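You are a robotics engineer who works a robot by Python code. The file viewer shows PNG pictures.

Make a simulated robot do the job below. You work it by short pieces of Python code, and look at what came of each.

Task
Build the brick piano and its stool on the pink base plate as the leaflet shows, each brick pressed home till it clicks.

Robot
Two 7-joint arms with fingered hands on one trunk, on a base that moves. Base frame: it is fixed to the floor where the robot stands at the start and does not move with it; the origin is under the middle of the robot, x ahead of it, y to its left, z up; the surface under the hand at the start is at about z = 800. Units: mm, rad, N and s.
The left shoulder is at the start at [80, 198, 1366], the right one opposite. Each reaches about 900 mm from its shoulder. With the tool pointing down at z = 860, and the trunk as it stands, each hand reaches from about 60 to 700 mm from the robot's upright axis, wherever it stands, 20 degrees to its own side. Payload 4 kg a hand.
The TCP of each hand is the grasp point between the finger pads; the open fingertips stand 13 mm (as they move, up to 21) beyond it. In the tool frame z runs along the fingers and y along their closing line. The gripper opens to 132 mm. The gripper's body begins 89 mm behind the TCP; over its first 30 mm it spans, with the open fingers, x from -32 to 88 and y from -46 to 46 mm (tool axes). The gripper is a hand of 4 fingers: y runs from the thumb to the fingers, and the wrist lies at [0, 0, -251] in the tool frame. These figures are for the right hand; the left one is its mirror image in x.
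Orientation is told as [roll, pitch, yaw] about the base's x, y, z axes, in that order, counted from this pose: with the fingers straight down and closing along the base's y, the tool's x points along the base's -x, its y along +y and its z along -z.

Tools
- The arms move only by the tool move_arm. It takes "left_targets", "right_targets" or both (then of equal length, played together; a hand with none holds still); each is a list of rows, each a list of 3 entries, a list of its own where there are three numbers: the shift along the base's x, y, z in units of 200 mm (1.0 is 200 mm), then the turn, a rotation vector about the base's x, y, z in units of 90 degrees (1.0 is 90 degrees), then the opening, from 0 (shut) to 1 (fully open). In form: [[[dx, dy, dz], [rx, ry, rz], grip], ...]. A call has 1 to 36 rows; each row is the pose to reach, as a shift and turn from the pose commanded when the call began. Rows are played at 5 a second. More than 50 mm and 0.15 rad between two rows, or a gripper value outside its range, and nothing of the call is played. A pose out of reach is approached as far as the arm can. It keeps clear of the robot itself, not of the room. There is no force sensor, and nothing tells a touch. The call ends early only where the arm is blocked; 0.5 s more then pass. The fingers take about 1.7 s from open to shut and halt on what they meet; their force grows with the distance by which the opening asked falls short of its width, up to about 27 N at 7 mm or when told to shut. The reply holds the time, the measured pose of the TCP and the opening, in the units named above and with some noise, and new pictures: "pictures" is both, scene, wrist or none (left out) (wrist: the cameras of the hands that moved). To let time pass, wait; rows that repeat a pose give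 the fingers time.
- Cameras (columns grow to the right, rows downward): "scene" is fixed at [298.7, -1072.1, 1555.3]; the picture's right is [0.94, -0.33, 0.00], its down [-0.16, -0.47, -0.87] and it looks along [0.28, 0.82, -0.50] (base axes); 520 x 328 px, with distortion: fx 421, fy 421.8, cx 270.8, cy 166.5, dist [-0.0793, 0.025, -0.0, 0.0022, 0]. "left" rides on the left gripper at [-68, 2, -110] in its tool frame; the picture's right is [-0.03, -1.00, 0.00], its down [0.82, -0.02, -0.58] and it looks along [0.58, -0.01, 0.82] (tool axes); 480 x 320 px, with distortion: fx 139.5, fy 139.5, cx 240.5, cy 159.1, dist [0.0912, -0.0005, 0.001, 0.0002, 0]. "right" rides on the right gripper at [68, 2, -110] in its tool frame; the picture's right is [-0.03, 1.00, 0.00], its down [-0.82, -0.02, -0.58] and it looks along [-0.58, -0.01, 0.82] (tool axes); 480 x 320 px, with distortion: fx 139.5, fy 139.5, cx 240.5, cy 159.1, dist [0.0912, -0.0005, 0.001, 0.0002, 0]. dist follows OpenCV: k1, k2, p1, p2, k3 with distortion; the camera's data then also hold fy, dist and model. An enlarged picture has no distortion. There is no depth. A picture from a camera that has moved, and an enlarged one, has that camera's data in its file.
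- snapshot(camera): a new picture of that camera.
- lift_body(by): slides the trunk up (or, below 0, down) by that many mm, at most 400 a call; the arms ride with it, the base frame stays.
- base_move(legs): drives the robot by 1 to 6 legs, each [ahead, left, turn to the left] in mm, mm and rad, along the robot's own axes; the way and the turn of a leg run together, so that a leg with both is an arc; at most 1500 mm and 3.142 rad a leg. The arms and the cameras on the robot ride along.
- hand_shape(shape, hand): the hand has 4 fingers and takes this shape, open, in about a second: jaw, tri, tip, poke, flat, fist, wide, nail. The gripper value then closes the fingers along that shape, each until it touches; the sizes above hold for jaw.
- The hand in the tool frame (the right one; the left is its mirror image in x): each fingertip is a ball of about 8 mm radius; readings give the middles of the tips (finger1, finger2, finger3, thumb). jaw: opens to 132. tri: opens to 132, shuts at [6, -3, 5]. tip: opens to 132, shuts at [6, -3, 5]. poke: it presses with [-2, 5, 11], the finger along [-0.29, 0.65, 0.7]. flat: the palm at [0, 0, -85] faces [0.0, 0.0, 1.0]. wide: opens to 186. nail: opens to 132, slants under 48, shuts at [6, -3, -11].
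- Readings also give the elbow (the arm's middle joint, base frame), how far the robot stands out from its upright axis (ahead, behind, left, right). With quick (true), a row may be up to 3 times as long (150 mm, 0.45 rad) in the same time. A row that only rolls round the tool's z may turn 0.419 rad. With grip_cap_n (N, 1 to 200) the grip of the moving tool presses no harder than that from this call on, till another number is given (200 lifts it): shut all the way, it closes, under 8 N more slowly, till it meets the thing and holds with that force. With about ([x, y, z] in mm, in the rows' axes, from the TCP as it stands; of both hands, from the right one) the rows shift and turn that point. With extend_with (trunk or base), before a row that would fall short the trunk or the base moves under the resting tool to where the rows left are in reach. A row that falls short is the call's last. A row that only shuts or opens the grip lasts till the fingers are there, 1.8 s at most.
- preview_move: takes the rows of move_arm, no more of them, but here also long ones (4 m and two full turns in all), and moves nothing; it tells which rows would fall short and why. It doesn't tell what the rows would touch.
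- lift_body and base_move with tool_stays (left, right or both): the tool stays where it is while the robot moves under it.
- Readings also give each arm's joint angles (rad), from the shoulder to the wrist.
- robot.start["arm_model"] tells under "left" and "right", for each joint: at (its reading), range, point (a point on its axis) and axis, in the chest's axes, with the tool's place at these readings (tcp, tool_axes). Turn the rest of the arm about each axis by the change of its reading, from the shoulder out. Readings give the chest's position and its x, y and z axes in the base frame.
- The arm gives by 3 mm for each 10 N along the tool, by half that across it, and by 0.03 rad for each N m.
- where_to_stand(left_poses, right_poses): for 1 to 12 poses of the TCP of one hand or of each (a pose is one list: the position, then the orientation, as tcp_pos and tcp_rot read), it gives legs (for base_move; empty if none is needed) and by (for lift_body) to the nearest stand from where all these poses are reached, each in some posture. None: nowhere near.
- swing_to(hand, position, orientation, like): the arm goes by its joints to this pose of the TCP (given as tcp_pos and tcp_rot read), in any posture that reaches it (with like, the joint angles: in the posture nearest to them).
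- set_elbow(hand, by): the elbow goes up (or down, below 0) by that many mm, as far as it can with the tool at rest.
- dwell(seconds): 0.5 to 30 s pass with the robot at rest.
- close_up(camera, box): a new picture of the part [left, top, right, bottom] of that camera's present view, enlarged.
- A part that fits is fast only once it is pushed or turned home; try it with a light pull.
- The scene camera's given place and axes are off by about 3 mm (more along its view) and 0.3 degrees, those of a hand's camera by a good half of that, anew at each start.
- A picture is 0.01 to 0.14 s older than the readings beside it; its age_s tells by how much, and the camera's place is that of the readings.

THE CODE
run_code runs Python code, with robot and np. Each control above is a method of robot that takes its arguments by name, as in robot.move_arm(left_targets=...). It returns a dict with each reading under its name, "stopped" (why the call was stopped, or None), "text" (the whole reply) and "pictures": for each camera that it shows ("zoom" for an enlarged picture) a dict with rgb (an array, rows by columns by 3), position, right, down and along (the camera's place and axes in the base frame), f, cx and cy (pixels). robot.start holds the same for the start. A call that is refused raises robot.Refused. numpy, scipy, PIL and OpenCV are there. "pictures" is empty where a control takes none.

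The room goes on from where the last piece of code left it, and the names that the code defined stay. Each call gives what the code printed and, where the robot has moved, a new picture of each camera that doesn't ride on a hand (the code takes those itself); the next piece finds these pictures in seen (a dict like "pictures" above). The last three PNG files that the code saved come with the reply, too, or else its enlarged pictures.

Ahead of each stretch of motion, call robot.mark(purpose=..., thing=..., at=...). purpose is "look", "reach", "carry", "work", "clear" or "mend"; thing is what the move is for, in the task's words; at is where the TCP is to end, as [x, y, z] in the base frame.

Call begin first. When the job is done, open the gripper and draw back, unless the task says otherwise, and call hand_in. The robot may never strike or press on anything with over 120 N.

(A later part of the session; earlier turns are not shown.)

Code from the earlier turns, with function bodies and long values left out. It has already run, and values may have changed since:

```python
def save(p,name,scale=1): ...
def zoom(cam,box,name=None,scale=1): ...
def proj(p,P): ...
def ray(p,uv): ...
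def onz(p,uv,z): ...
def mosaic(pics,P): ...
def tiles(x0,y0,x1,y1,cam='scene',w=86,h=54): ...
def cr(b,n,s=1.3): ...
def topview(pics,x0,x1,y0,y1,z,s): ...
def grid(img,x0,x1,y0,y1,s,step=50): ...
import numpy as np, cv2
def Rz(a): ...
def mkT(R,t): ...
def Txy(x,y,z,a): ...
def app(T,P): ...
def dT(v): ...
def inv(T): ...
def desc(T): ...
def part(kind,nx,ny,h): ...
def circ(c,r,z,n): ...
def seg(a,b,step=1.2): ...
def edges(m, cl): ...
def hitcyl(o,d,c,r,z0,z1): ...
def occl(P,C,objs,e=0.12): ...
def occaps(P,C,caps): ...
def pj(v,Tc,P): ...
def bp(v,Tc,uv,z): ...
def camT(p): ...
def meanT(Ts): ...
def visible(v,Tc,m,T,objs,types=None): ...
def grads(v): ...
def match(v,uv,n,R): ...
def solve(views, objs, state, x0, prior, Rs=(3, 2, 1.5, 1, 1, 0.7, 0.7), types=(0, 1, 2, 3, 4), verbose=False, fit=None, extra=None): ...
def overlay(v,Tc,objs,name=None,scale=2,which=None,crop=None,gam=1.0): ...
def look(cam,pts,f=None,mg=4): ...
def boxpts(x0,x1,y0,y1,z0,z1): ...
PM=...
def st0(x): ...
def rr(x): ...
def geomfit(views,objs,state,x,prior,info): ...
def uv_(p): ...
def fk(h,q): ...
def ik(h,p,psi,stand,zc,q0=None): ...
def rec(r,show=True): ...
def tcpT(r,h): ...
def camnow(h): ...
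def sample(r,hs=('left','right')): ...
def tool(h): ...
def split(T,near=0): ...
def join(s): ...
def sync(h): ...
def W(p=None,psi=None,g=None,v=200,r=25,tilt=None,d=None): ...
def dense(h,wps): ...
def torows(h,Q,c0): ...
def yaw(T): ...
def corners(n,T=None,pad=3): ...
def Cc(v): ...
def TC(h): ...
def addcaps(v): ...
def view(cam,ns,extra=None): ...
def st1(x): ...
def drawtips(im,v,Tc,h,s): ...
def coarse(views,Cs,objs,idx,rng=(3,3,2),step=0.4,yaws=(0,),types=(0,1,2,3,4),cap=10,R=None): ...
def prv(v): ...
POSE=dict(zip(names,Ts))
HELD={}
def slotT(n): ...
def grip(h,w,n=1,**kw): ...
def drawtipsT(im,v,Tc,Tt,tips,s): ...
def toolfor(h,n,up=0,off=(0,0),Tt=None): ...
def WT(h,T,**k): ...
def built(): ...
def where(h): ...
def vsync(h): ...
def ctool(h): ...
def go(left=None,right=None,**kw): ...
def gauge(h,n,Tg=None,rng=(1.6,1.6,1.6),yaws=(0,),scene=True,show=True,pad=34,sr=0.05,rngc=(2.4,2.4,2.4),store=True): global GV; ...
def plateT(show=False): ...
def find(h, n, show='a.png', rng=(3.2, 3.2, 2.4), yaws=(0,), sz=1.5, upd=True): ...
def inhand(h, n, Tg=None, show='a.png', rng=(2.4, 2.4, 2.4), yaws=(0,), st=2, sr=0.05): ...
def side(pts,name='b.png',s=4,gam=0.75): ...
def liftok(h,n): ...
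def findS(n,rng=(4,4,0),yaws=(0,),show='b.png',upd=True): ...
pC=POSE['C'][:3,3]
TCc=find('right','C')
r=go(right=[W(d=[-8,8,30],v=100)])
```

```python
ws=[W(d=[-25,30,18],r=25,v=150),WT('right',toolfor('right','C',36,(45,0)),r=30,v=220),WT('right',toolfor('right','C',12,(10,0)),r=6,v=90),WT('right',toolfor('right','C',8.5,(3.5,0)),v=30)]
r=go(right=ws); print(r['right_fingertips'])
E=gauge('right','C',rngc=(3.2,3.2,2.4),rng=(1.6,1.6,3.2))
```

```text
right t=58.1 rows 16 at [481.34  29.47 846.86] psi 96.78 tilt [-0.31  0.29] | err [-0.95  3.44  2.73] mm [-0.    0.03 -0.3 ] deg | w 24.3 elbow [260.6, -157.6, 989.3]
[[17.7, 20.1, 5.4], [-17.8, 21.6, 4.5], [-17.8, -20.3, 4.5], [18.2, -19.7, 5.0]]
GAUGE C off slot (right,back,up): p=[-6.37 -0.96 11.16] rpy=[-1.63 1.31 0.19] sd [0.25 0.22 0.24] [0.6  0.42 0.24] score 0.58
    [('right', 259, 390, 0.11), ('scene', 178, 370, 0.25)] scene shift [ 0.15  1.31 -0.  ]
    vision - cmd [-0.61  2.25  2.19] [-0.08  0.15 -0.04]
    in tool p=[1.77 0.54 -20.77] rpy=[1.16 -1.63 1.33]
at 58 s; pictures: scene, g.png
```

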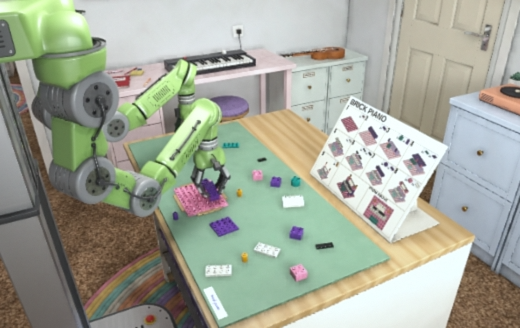

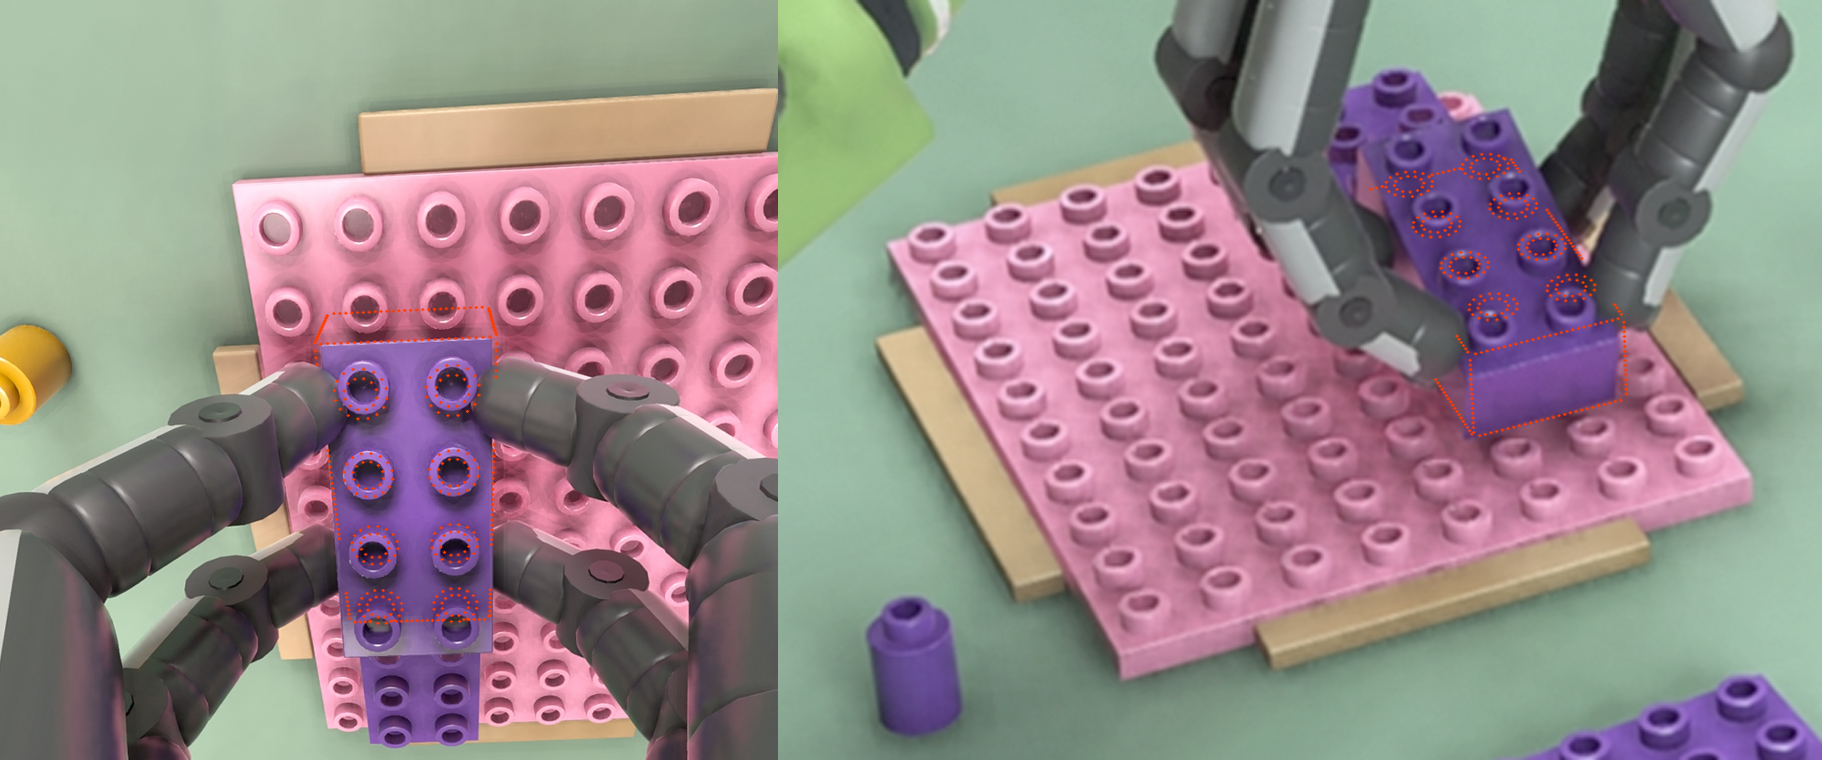

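```python
def toolfor(h,n,up=0,off=(0,0)):
    d=POSE['base'][:3,:3]@[off[0],off[1],up]
    return Txy(*d,0)@slotT(n)@inv(HELD[h][1])
vs,Cs_,Tf=GV; ob=built(); best=[]
for a in (-24,-21,-18,-15,-12,12,15,18,21):
    Tg=Tf@dT(np.r_[0,0,14,0,np.radians(a),0])@Txy(0,0,-14,0)
    s,d,_=coarse(vs,Cs_,ob+[(PM['C'],Tg)],[len(ob)],rng=(2.4,4,4),step=0.8); best.append((s,a,d,Txy(*d,0)@Tg)); print(a,round(s,2),d)
Tg=max(best,key=lambda b:b[0])[3]
E=gauge('right','C',Tg=Tg,sr=0.1)
```

```text
-24 0.68 [0.  3.2 2.4]
-21 0.77 [0.  3.2 2.4]
-18 0.87 [0.  2.4 2.4]
-15 0.83 [0.  2.4 2.4]
-12 0.75 [0.  1.6 2.4]
12 0.53 [ 0.  -2.4 -3.2]
15 0.54 [ 1.6 -3.2 -4. ]
18 0.52 [-0.8  4.   4. ]
21 0.5 [ 0.8 -4.   3.2]
GAUGE C off slot (right,back,up): p=[-12.74 -0.26 14.41] rpy=[-0.13 18.19 -0.29] sd [0.08 0.2  0.16] [0.55 0.22 0.12] score 0.88
    [('right', 406, 411, 0.06), ('scene', 373, 410, 0.15)] scene shift [ 0.13  1.22 -0.  ]
    vision - cmd [-0.02 -0.02  0.01] [ 0.03 -0.02 -0.02]
    in tool p=[8.14 -0.01 -17.49] rpy=[-0.33 -18.49 1.01]
at 58 s; pictures: g.png
```

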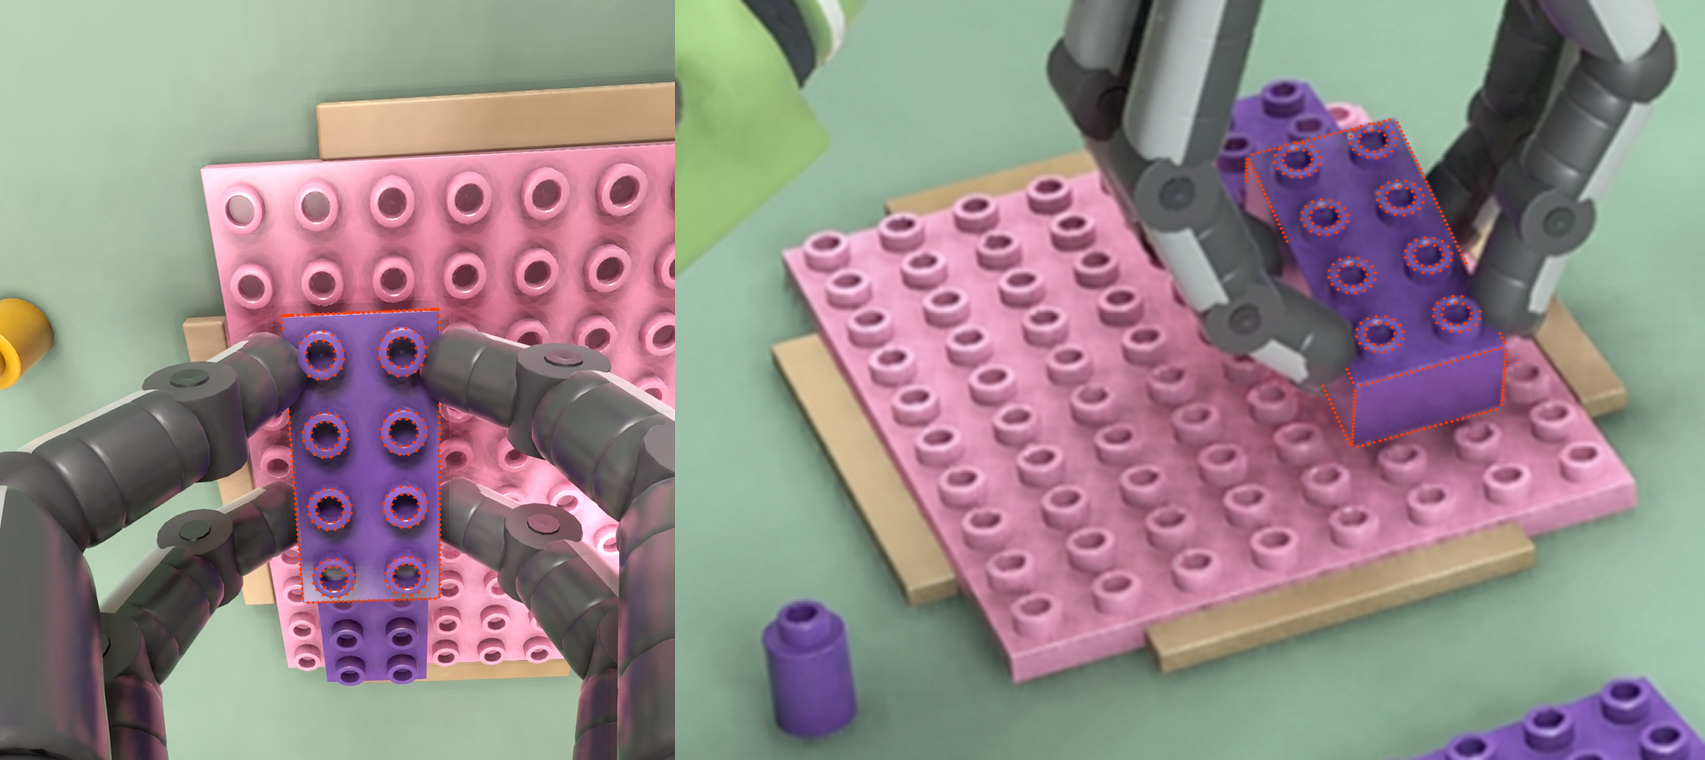

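```python
robot.mark(purpose='mend',thing='purple 2x4 brick',at=toolfor('right','C',0)[:3,3].tolist())
Rb=POSE['base'][:3,:3]
r=go(right=[W(d=Rb@[0,0,7],r=3,v=40),W(d=Rb@[20,0,3],v=60)]); print(r['right_fingertips'])
T=inhand('right','C',rng=(2.4,2.4,4),sr=0.1)
```

```text
right t=59.9 rows 3 at [485.28   7.34 855.88] psi 96.75 tilt [-0.48  0.45] | err [ 0.77 -1.13 -0.45] mm [-0.13  0.05 -0.26] deg | w 24.8 elbow [256.0, -168.7, 1001.2]
[[17.7, 20.1, 5.4], [-17.8, 21.6, 4.5], [-17.7, -20.9, 4.0], [18.1, -18.6, 5.2]]
 view 0 obj 0 n 405 / 408 med 0.31 px (0.05 mm)
held C in tool p=[8.07 -0.12 -17.93] rpy=[-0.02 -18.10 0.47] sd [0.08 0.23 0.18] [0.63 0.23 0.12] score 0.94
at 60 s; pictures: scene, a.png
```

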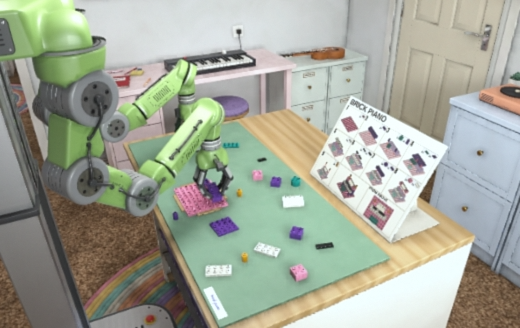

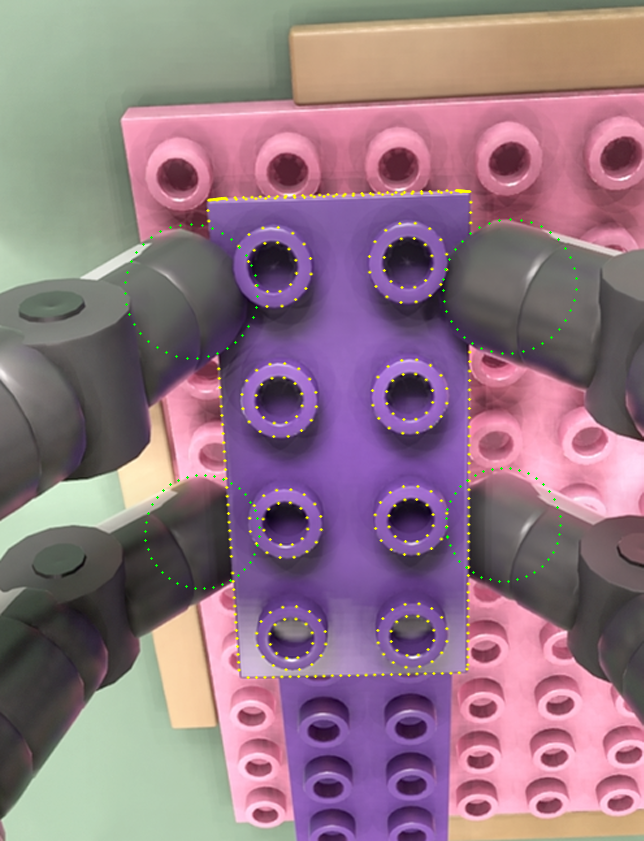

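```python
ws=[WT('right',toolfor('right','C',18,(7,0)),r=4,v=40),WT('right',toolfor('right','C',8.5,(2.5,0)),v=30)]
go(right=ws,preview=True)
```

```text
every row is in reach
right fingertips at the last pose, as now bent (base frame): [[466.0, -4.0, 842.0], [459.0, 30.0, 831.0], [502.0, 36.0, 831.0], [504.0, 1.0, 842.0]] 4
at 60 s; pictures: scene
```

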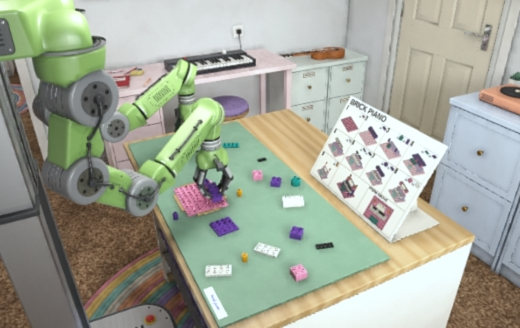

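```python
r=go(right=ws); print(r['right_fingertips'])
E=gauge('right','C',rngc=(3.2,3.2,2.4),rng=(1.6,1.6,2.4))
```

```text
right t=61.2 rows 4 at [484.48  18.73 841.75] psi 97.66 tilt [-17.77  -2.77] | err [ 1.37 -0.36 -0.68] mm [ 0.15 -0.21 -0.03] deg | w 27.0 elbow [267.3, -133.2, 1024.8]
[[17.7, 20.1, 5.4], [-17.8, 21.6, 4.5], [-17.7, -20.9, 4.0], [18.7, -19.2, 4.2]]
GAUGE C off slot (right,back,up): p=[4.42 0.30 4.18] rpy=[-0.13 0.13 -0.63] sd [0.1  0.21 0.16] [0.57 0.25 0.13] score 0.68
    [('right', 382, 385, 0.08), ('scene', 320, 349, 0.21)] scene shift [0.16 1.26 0.  ]
    vision - cmd [ 0.8  -0.98 -0.09] [ 0.19 -0.18  0.27]
    in tool p=[8.53 0.28 -22.24] rpy=[0.52 -18.07 -0.49]
at 61 s; pictures: scene, g.png
```

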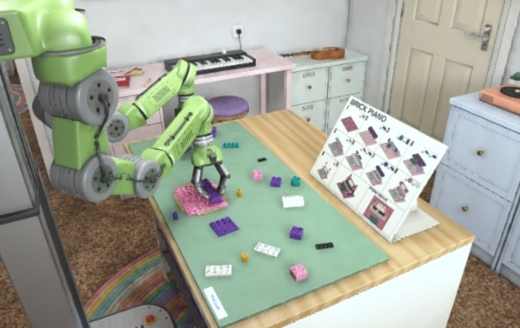

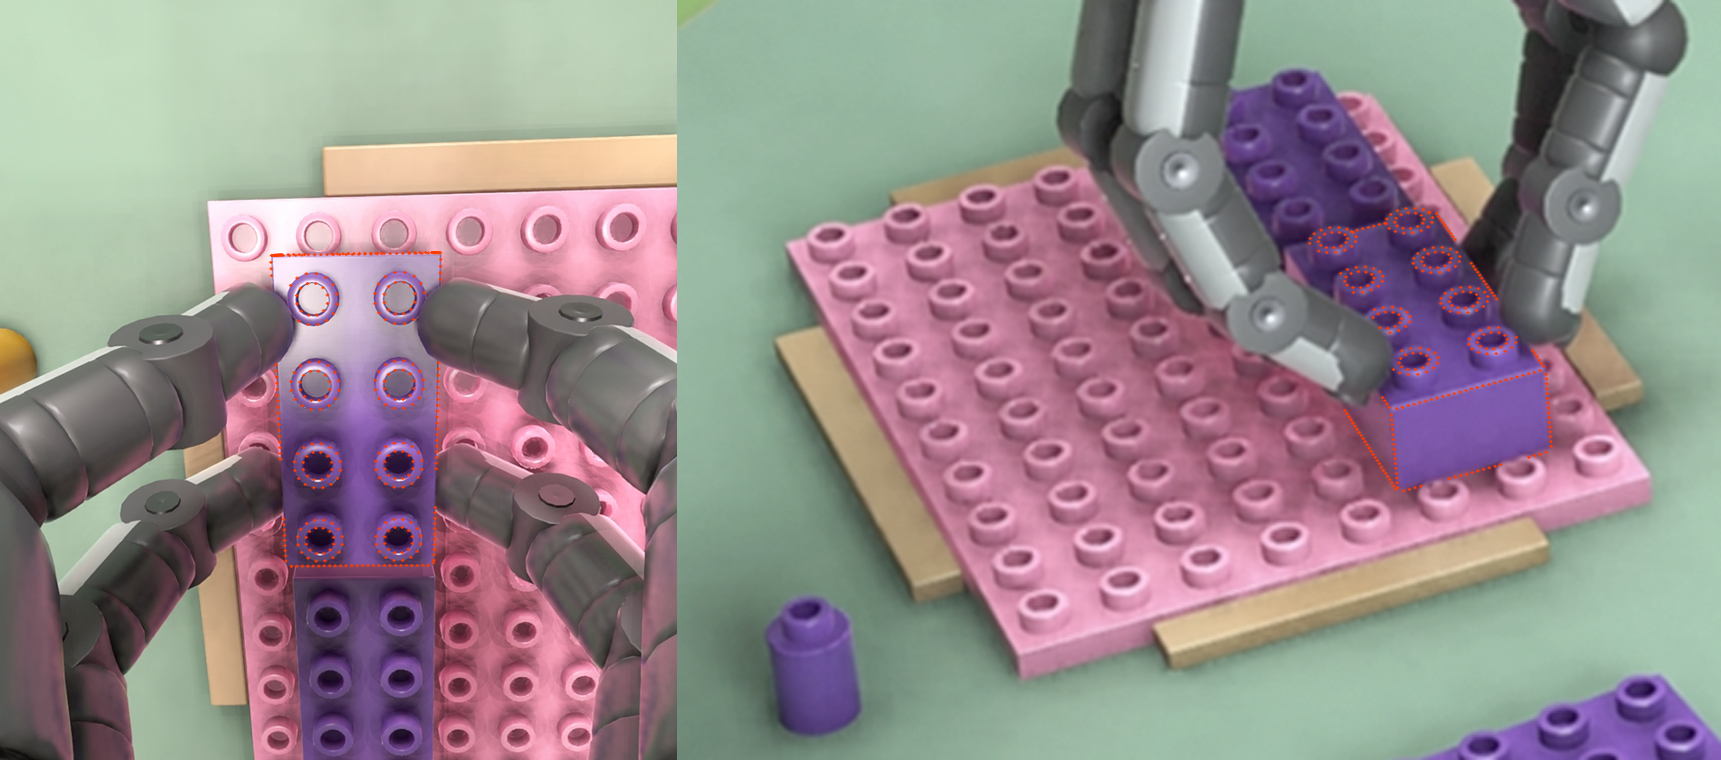

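```python
robot.mark(purpose='carry',thing='purple 2x4 brick',at=toolfor('right','C',3)[:3,3].tolist())
r=go(right=[WT('right',toolfor('right','C',4.4,(0.2,0)),v=10)]); print(r['right_fingertips'])
E=gauge('right','C',rng=(1.6,1.6,2.4))
```

```text
right t=62.3 rows 3 at [482.6   21.73 843.48] psi 98.38 tilt [-17.68  -3.24] | err [-0.37 -0.56  0.91] mm [ 0.14 -0.17 -0.2 ] deg | w 24.9 elbow [267.4, -130.9, 1026.5]
[[17.4, 17.2, 4.1], [-18.5, 21.3, 6.4], [-17.7, -20.9, 4.0], [18.0, -17.5, 4.9]]
GAUGE C off slot (right,back,up): p=[1.42 1.61 3.62] rpy=[0.84 2.47 2.33] sd [0.2  0.3  0.24] [0.83 0.44 0.24] score 0.55
    [('right', 210, 332, 0.13), ('scene', 180, 316, 0.26)] scene shift [0.15 1.28 0.  ]
    vision - cmd [ 0.1  -0.01  0.34] [ 0.1  -0.08  0.05]
    in tool p=[7.70 -1.18 -23.70] rpy=[-0.98 -20.47 1.90]
at 62 s; pictures: scene, g.png
```

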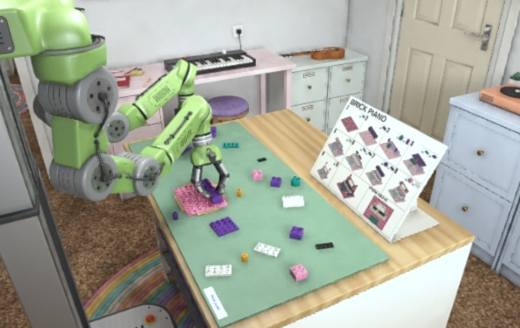

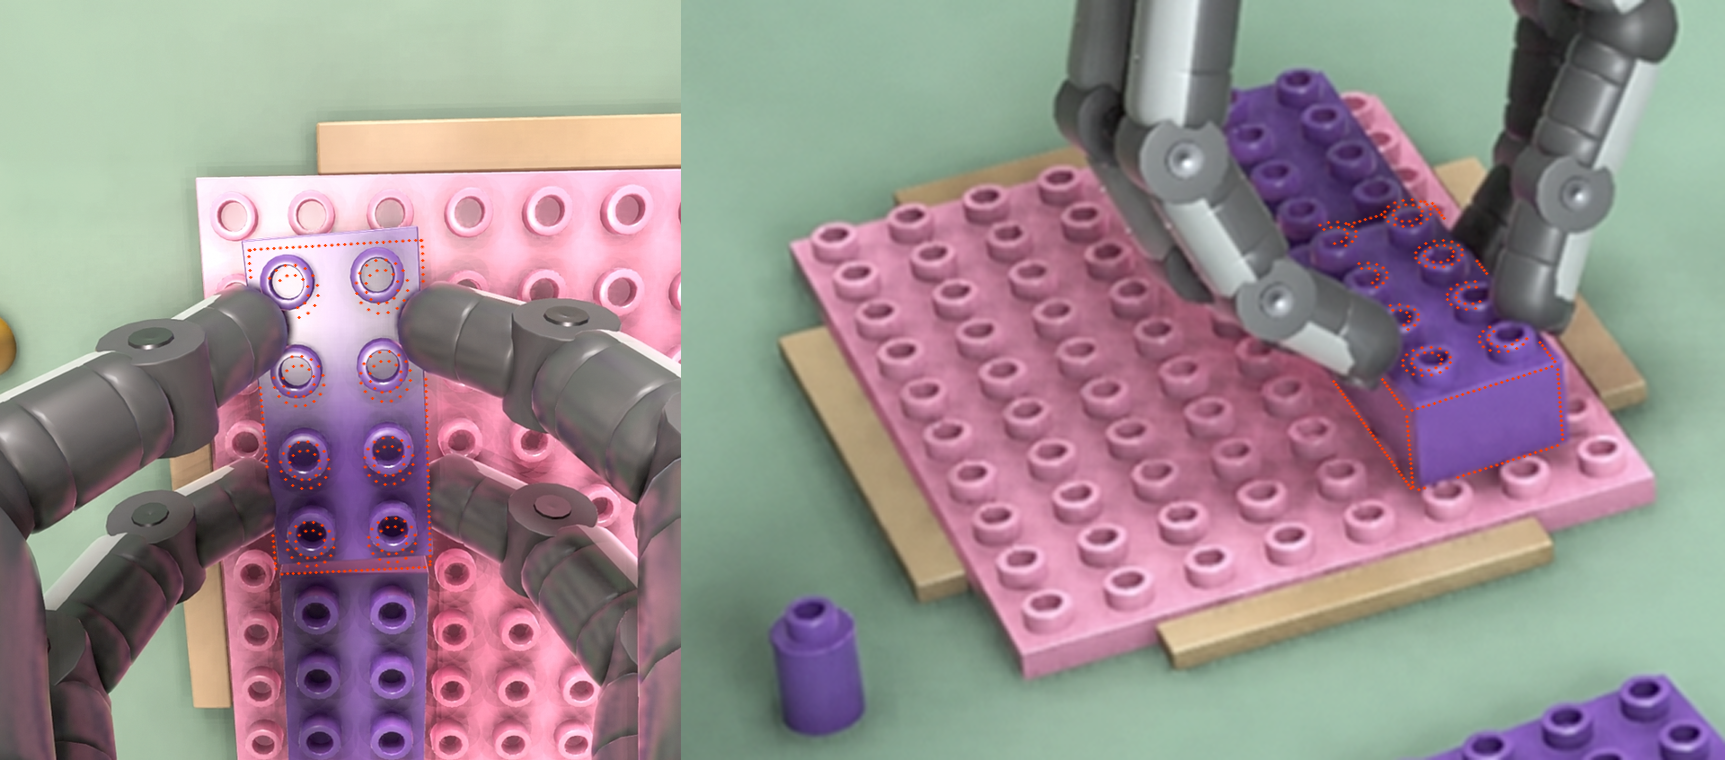

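```python
E=gauge('right','C',Tg=slotT('C')@Txy(-4,-1,4.2,0),rng=(2.4,2.4,0.8),yaws=(0,1.5,3,4.5),sr=0.02)
side(corners('C',slotT('C'),pad=22),s=5);
```

```text
GAUGE C off slot (right,back,up): p=[4.40 1.57 4.29] rpy=[-0.19 -0.21 3.55] sd [0.14 0.2  0.17] [0.53 0.31 0.13] score 0.88
    [('right', 323, 327, 0.05), ('scene', 285, 319, 0.21)] scene shift [0.16 1.27 0.  ]
    vision - cmd [ 0.01  0.   -0.01] [-0.01  0.    0.01]
    in tool p=[4.65 -1.12 -23.97] rpy=[-0.34 -17.79 3.17]
at 62 s; pictures: g.png, b.png
```

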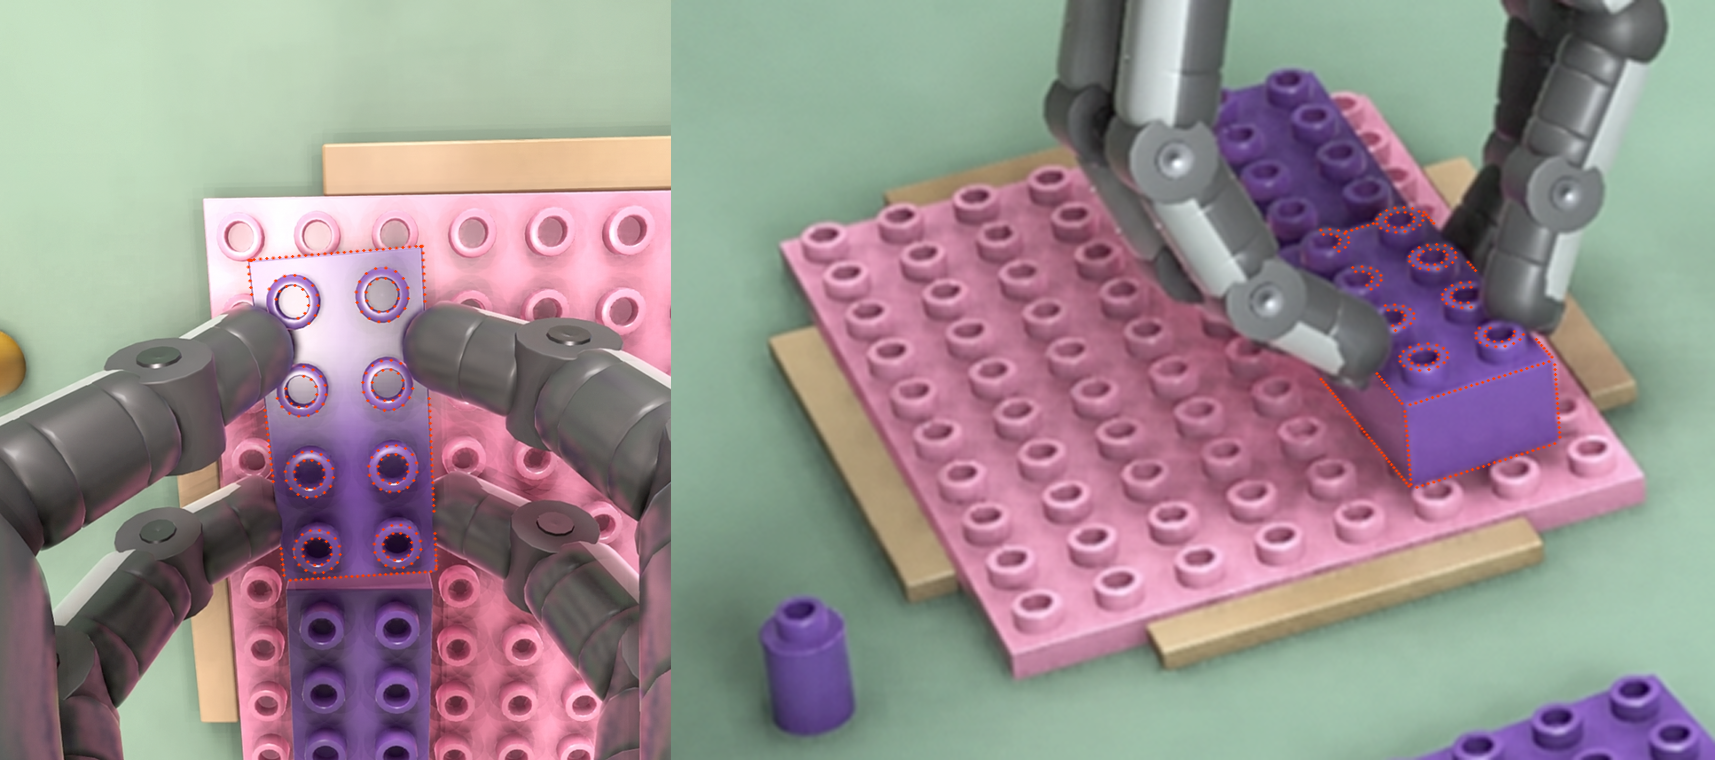

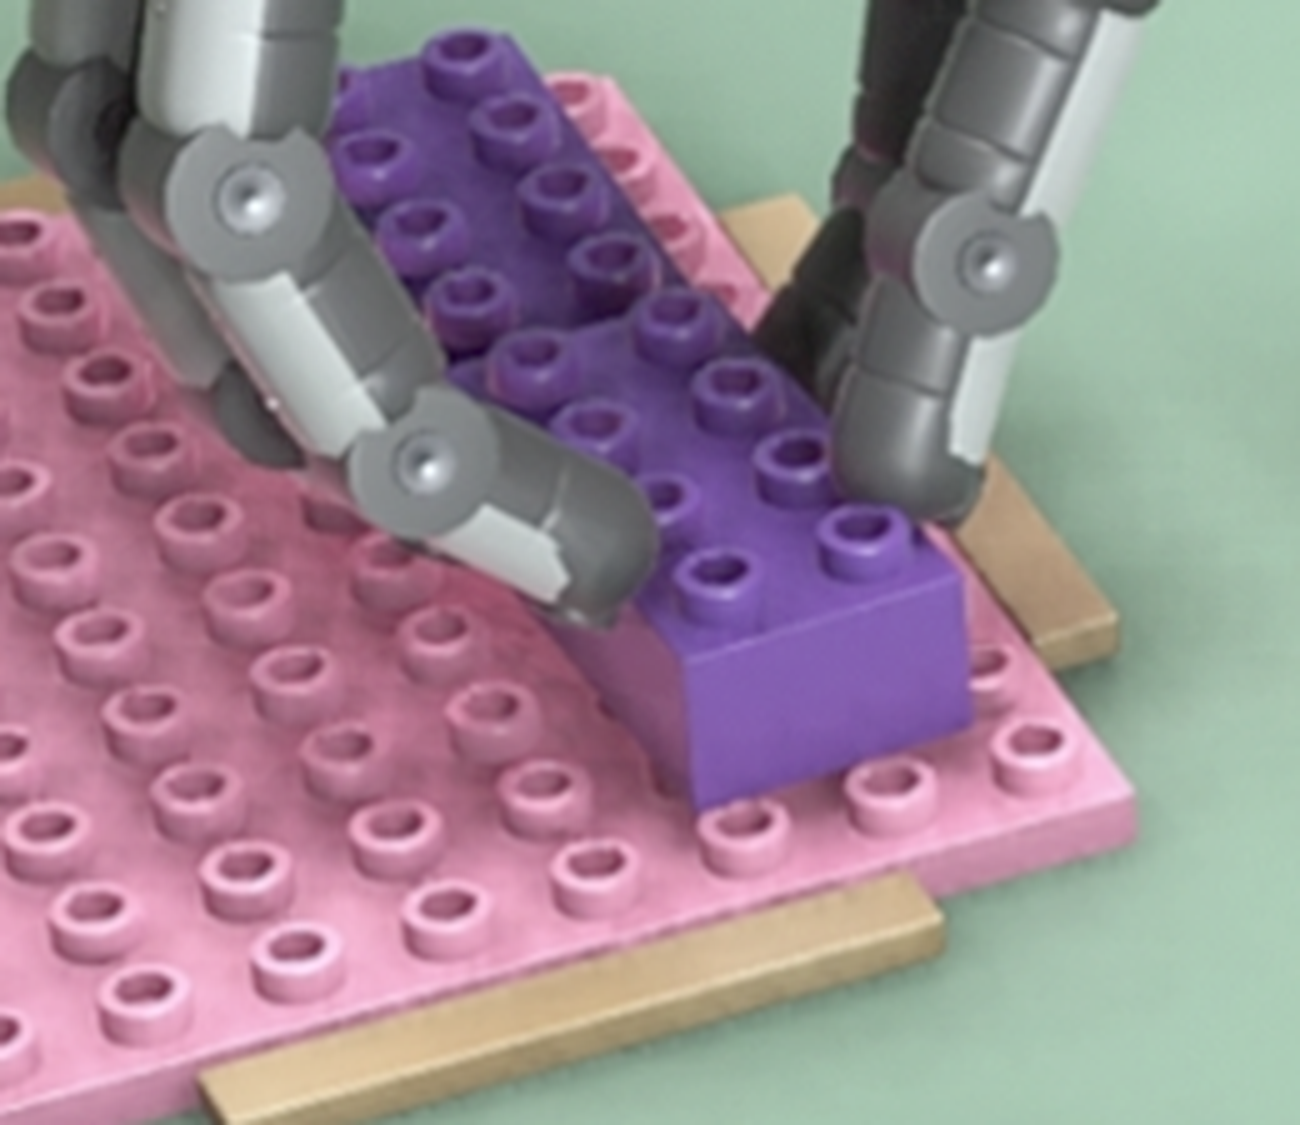

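```python
Tb=GV[2].copy(); HELD.pop('right',None)
robot.mark(purpose='mend',thing='purple 2x4 brick',at=(Tb[:3,3]+[0,0,15]).tolist())
r=grip('right',42)
r=go(right=[W(Tb[:3,3]+[0,0,15],psi=yaw(Tb),tilt=(0,0),v=40)])
E=gauge('right','C',Tg=Tb,sr=0.02); Tb=GV[2].copy(); print(r['right_fingertips'])
```

```text
right t=63.3 width 41.9 tips [[17.4, 29.4, 5.6], [-17.7, 28.8, 5.5], [-17.9, -29.2, 4.8], [19.1, -29.2, 5.3]] off [-1.   -0.49 -3.35]
right t=64.7 rows 3 at [483.88  17.96 833.1 ] psi 101.42 tilt [-0.21  0.23] | err [-0.94 -1.58 -0.57] mm [-0.21  0.23 -0.3 ] deg | w 42.3 elbow [250.9, -167.1, 1001.9]
GAUGE C off slot (right,back,up): p=[4.26 0.41 4.57] rpy=[-0.19 -0.85 2.28] sd [0.18 0.18 0.2 ] [0.49 0.26 0.21] score 0.61
    [('right', 300, 429, 0.16), ('scene', 299, 454, 0.4)] scene shift [0.17 1.26 0.  ]
    vision - cmd [-0.   -1.02 -1.09] [-0.29  0.32 -0.01]
    in tool p=[1.27 0.85 -13.63] rpy=[-0.18 0.63 -1.26]
[[17.4, 29.4, 5.6], [-17.6, 29.5, 4.9], [-17.9, -29.2, 4.8], [19.1, -29.2, 5.3]]
at 65 s; pictures: scene, g.png
```

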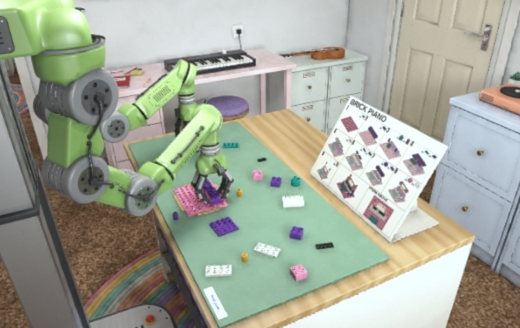

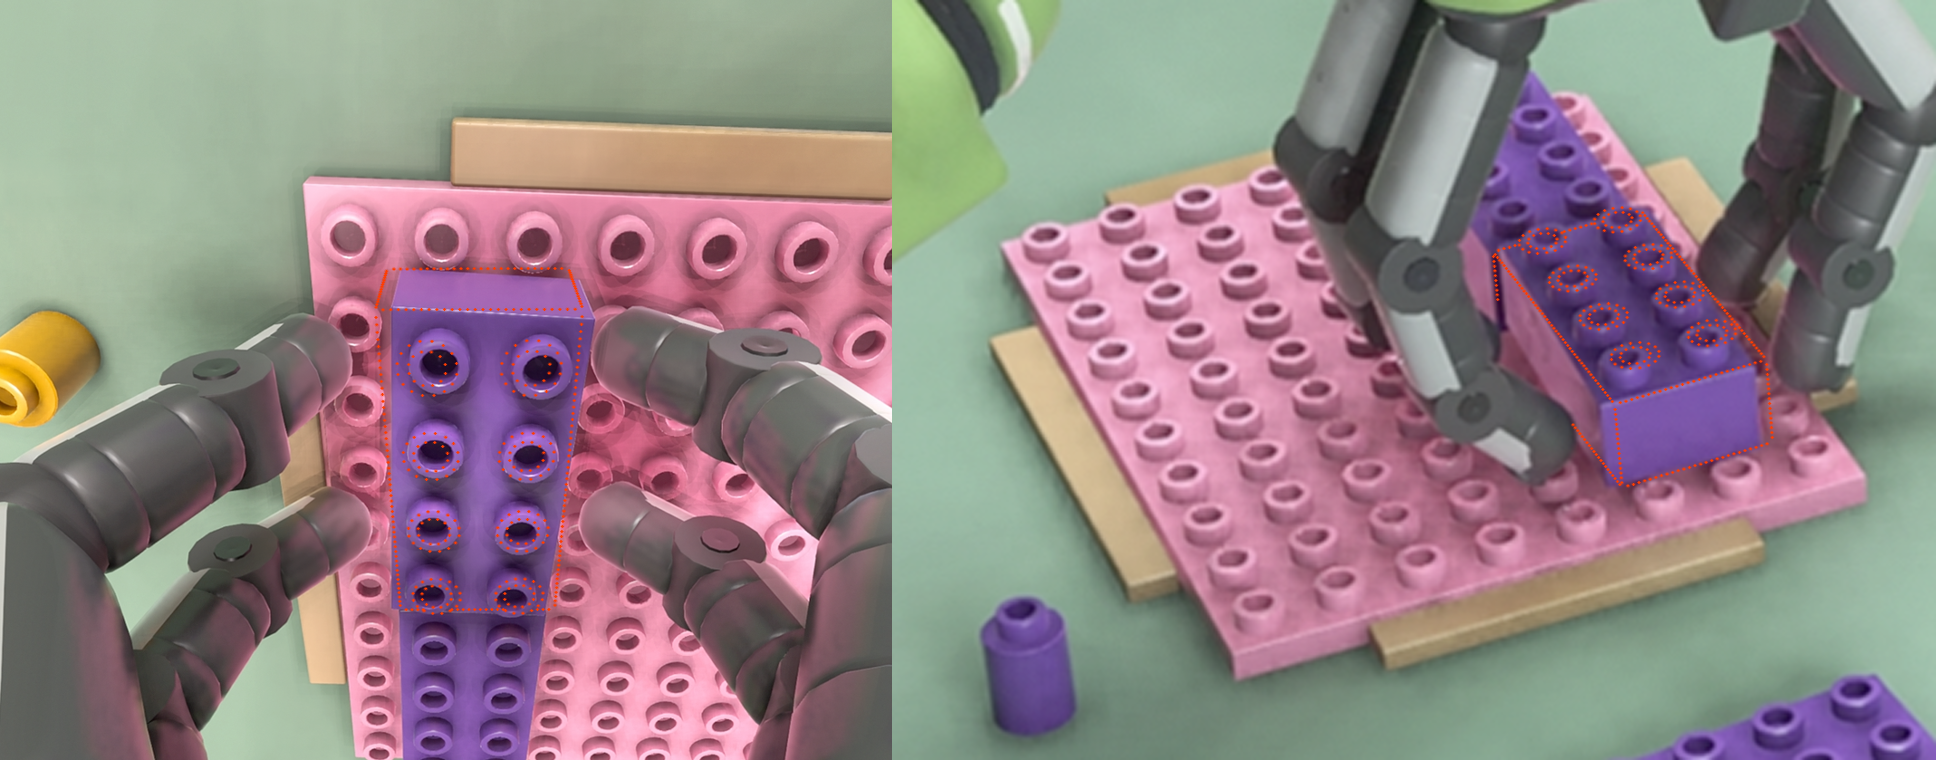

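```python
E=gauge('right','C',Tg=slotT('C')@Txy(-4,0,4.3,0),rng=(2.4,2.4,0.4),yaws=(-3,-1.5,0,1.5),sr=0.02); Tb=GV[2].copy()
```

```text
GAUGE C off slot (right,back,up): p=[3.15 0.20 4.09] rpy=[-0.12 0.23 -1.55] sd [0.12 0.12 0.15] [0.32 0.19 0.11] score 0.87
    [('right', 420, 430, 0.06), ('scene', 417, 453, 0.18)] scene shift [0.14 1.23 0.  ]
    vision - cmd [0.02 0.01 0.04] [-0.04  0.02  0.01]
    in tool p=[2.39 1.00 -14.15] rpy=[-0.26 -0.52 -5.10]
at 65 s; pictures: g.png
```

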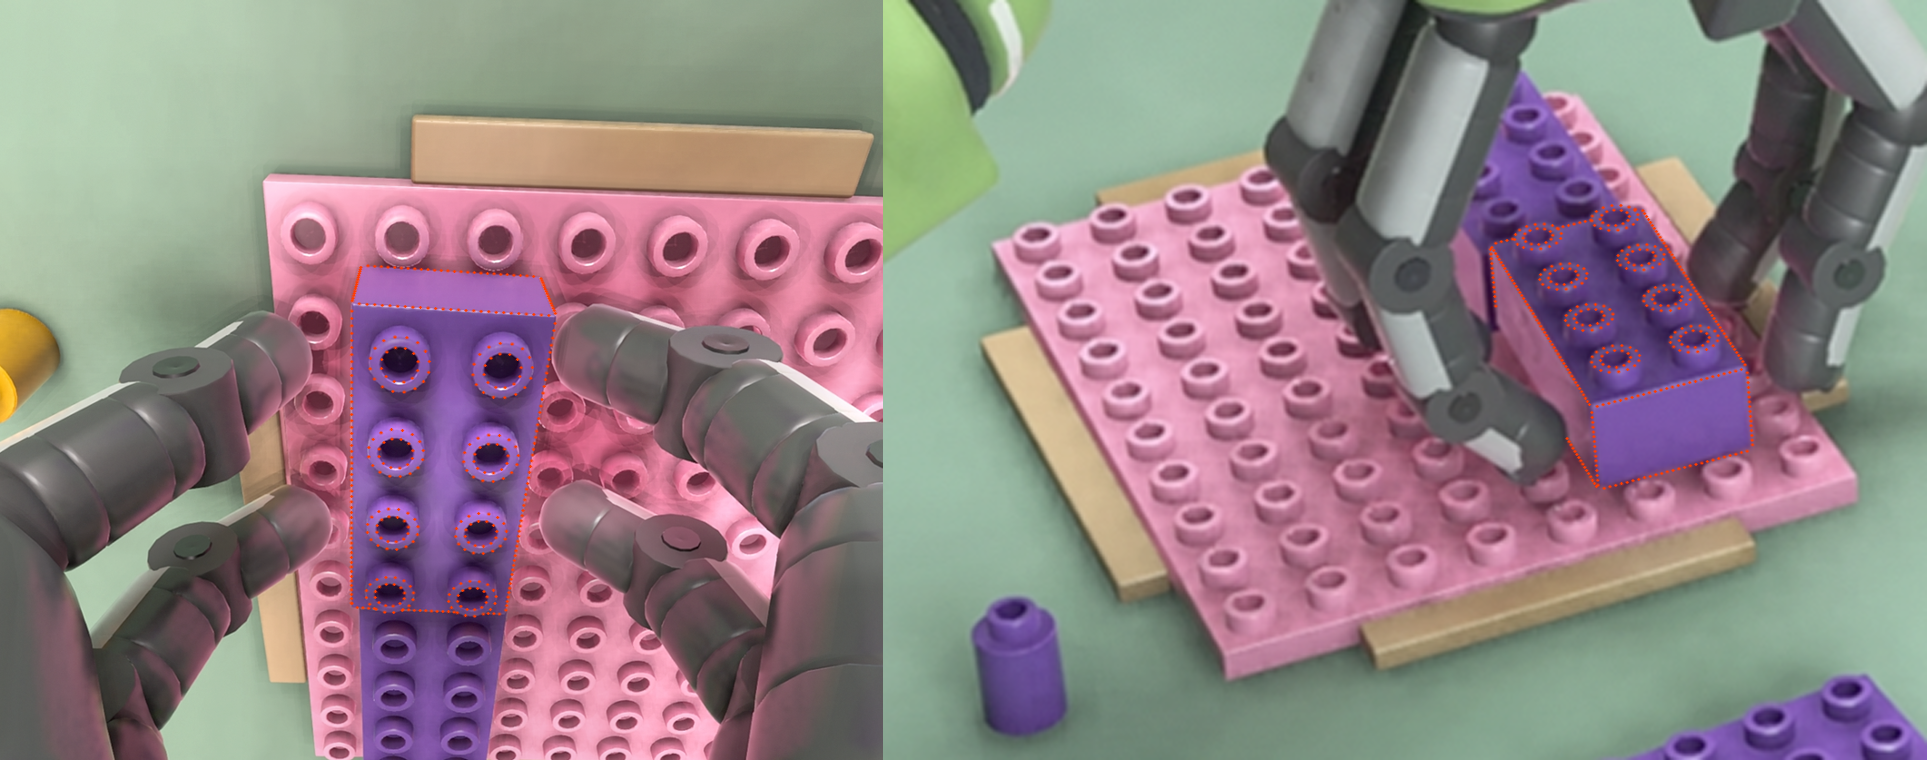

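```python
r=go(right=[W(slotT('C')[:3,3]+Rb@[3.15,0,4.1+14.6],psi=yaw(slotT('C')),tilt=(0,0),v=20,g=39)])
r=grip('right',0,n=2,grip_cap_n=10)
E=gauge('right','C',Tg=slotT('C')@Txy(-3.1,0,4.1,0),rng=(1.6,1.6,2.4),yaws=(-1,0,1),store=False)
side(corners('C',slotT('C'),pad=22),s=4);
```

```text
right t=65.4 rows 1 at [483.77  21.81 833.39] psi 97.98 tilt [-0.17 -0.1 ] | err [0.68 1.26 0.31] mm [-0.17 -0.1  -0.19] deg | w 36.9 elbow [250.5, -169.0, 1003.3]
right t=66.7 width 21.0 tips [[18.1, 21.8, 5.9], [-17.8, 21.2, 6.0], [-17.7, -18.4, 6.5], [18.2, -18.7, 6.1]] off [1.03 1.5  3.02]
GAUGE C off slot (right,back,up): p=[2.85 -0.15 4.02] rpy=[-0.05 0.35 -0.78] sd [0.12 0.13 0.15] [0.35 0.19 0.13] score 0.85
    [('right', 389, 401, 0.06), ('scene', 335, 386, 0.18)] scene shift [0.15 1.23 0.  ]
    vision - cmd [0.66 0.2  2.61] [-0.09 -0.28  0.09]
    in tool p=[0.24 0.91 -17.28] rpy=[0.31 -0.48 -0.87]
at 67 s; pictures: scene, g.png, b.png
```

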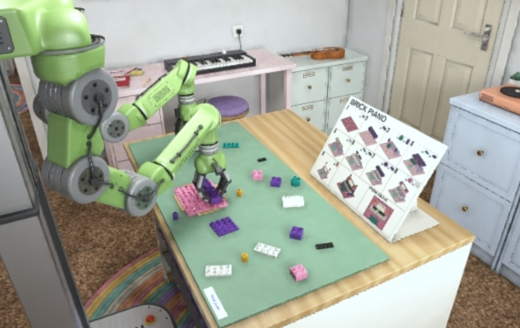

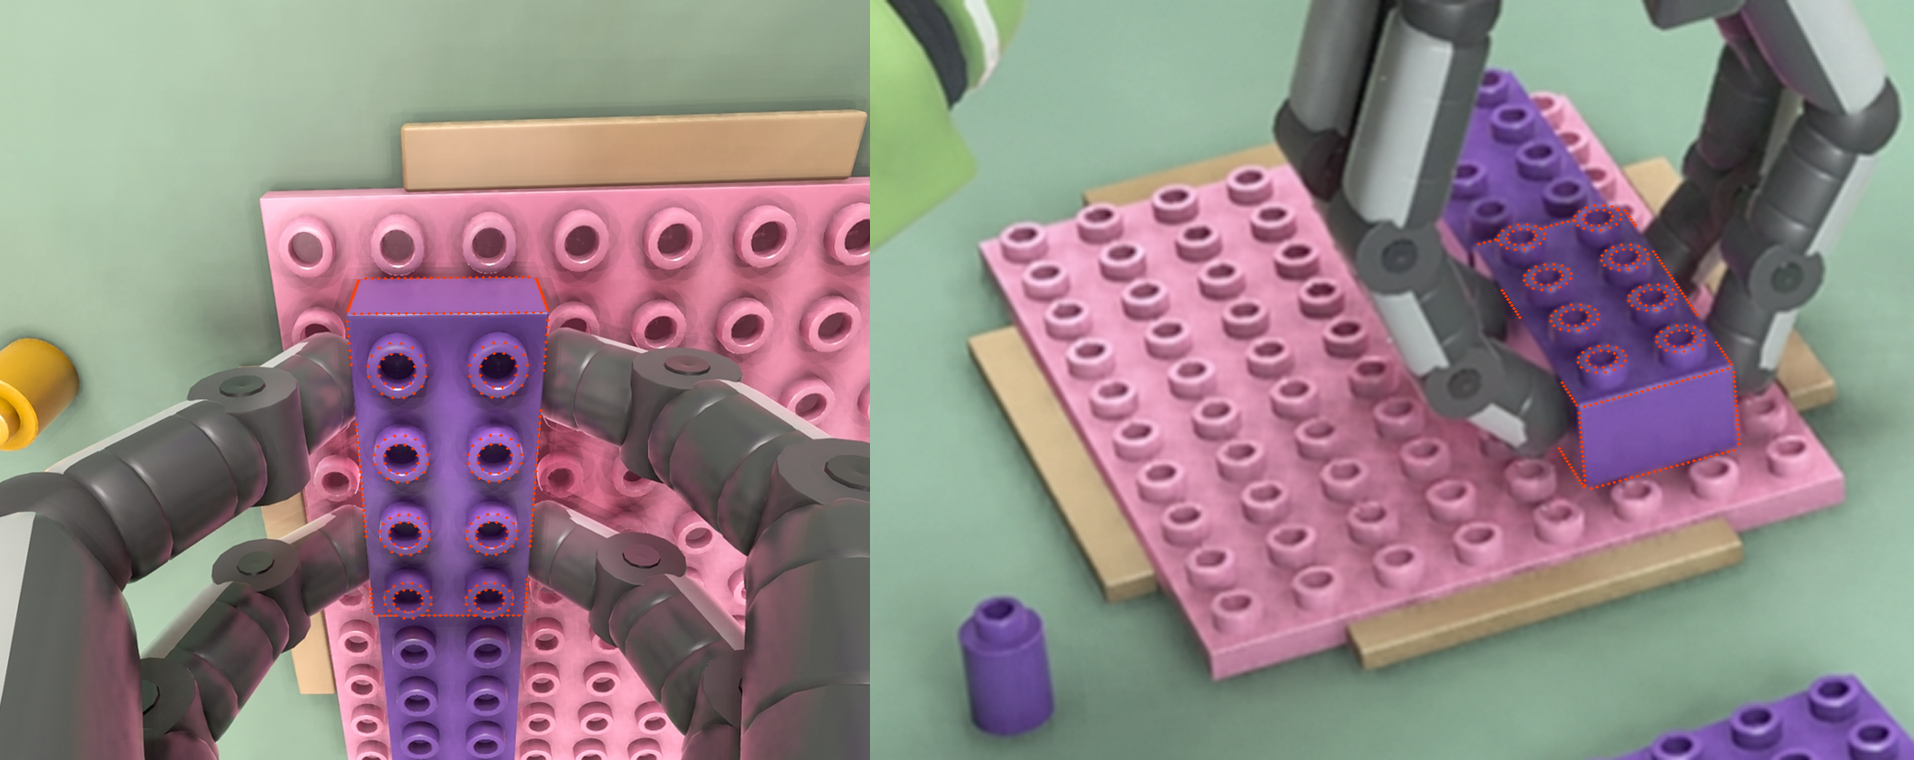

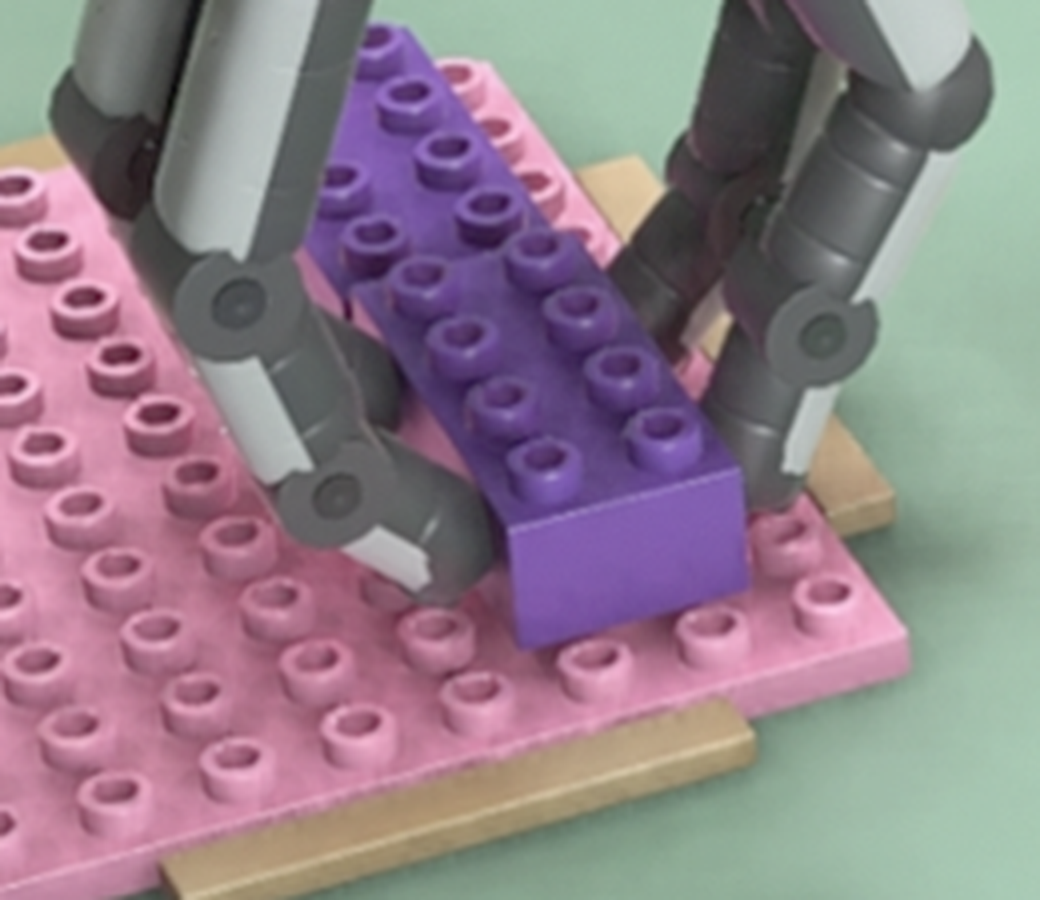

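```python
def setheld(h,n): HELD[h]=(n,inv(join(vsync(h)))@GV[2])
setheld('right','C')
r=go(right=[W(d=[0,0,4.5],v=20,r=1),WT('right',toolfor('right','C',6.0,(0.3,0)),v=15)]); print(r['right_fingertips'])
E=gauge('right','C',rng=(1.6,1.6,2.4),yaws=(-1,0,1))
```

```text
vision - cmd [0.66 0.2  2.61] [-0.09 -0.28  0.09]
right t=67.6 rows 2 at [482.98  23.08 835.59] psi 98.49 tilt [-0.46 -0.52] | err [-0.53 -0.32 -2.08] mm [-0.03 -0.14 -0.55] deg | w 17.2 elbow [252.0, -167.5, 1001.6]
[[18.2, 21.0, 5.0], [-18.5, 20.6, 5.2], [-18.3, -15.7, 4.7], [19.0, -14.9, 6.2]]
GAUGE C off slot (right,back,up): p=[0.92 -0.99 4.12] rpy=[0.25 0.25 -0.39] sd [0.12 0.14 0.16] [0.37 0.19 0.13] score 0.87
    [('right', 369, 380, 0.05), ('scene', 321, 361, 0.21)] scene shift [0.16 1.23 0.  ]
    vision - cmd [-0.08 -0.6  -1.39] [-0.11 -0.09 -0.26]
    in tool p=[0.24 1.76 -17.77] rpy=[0.14 -0.85 -1.01]
at 68 s; pictures: scene, g.png
```

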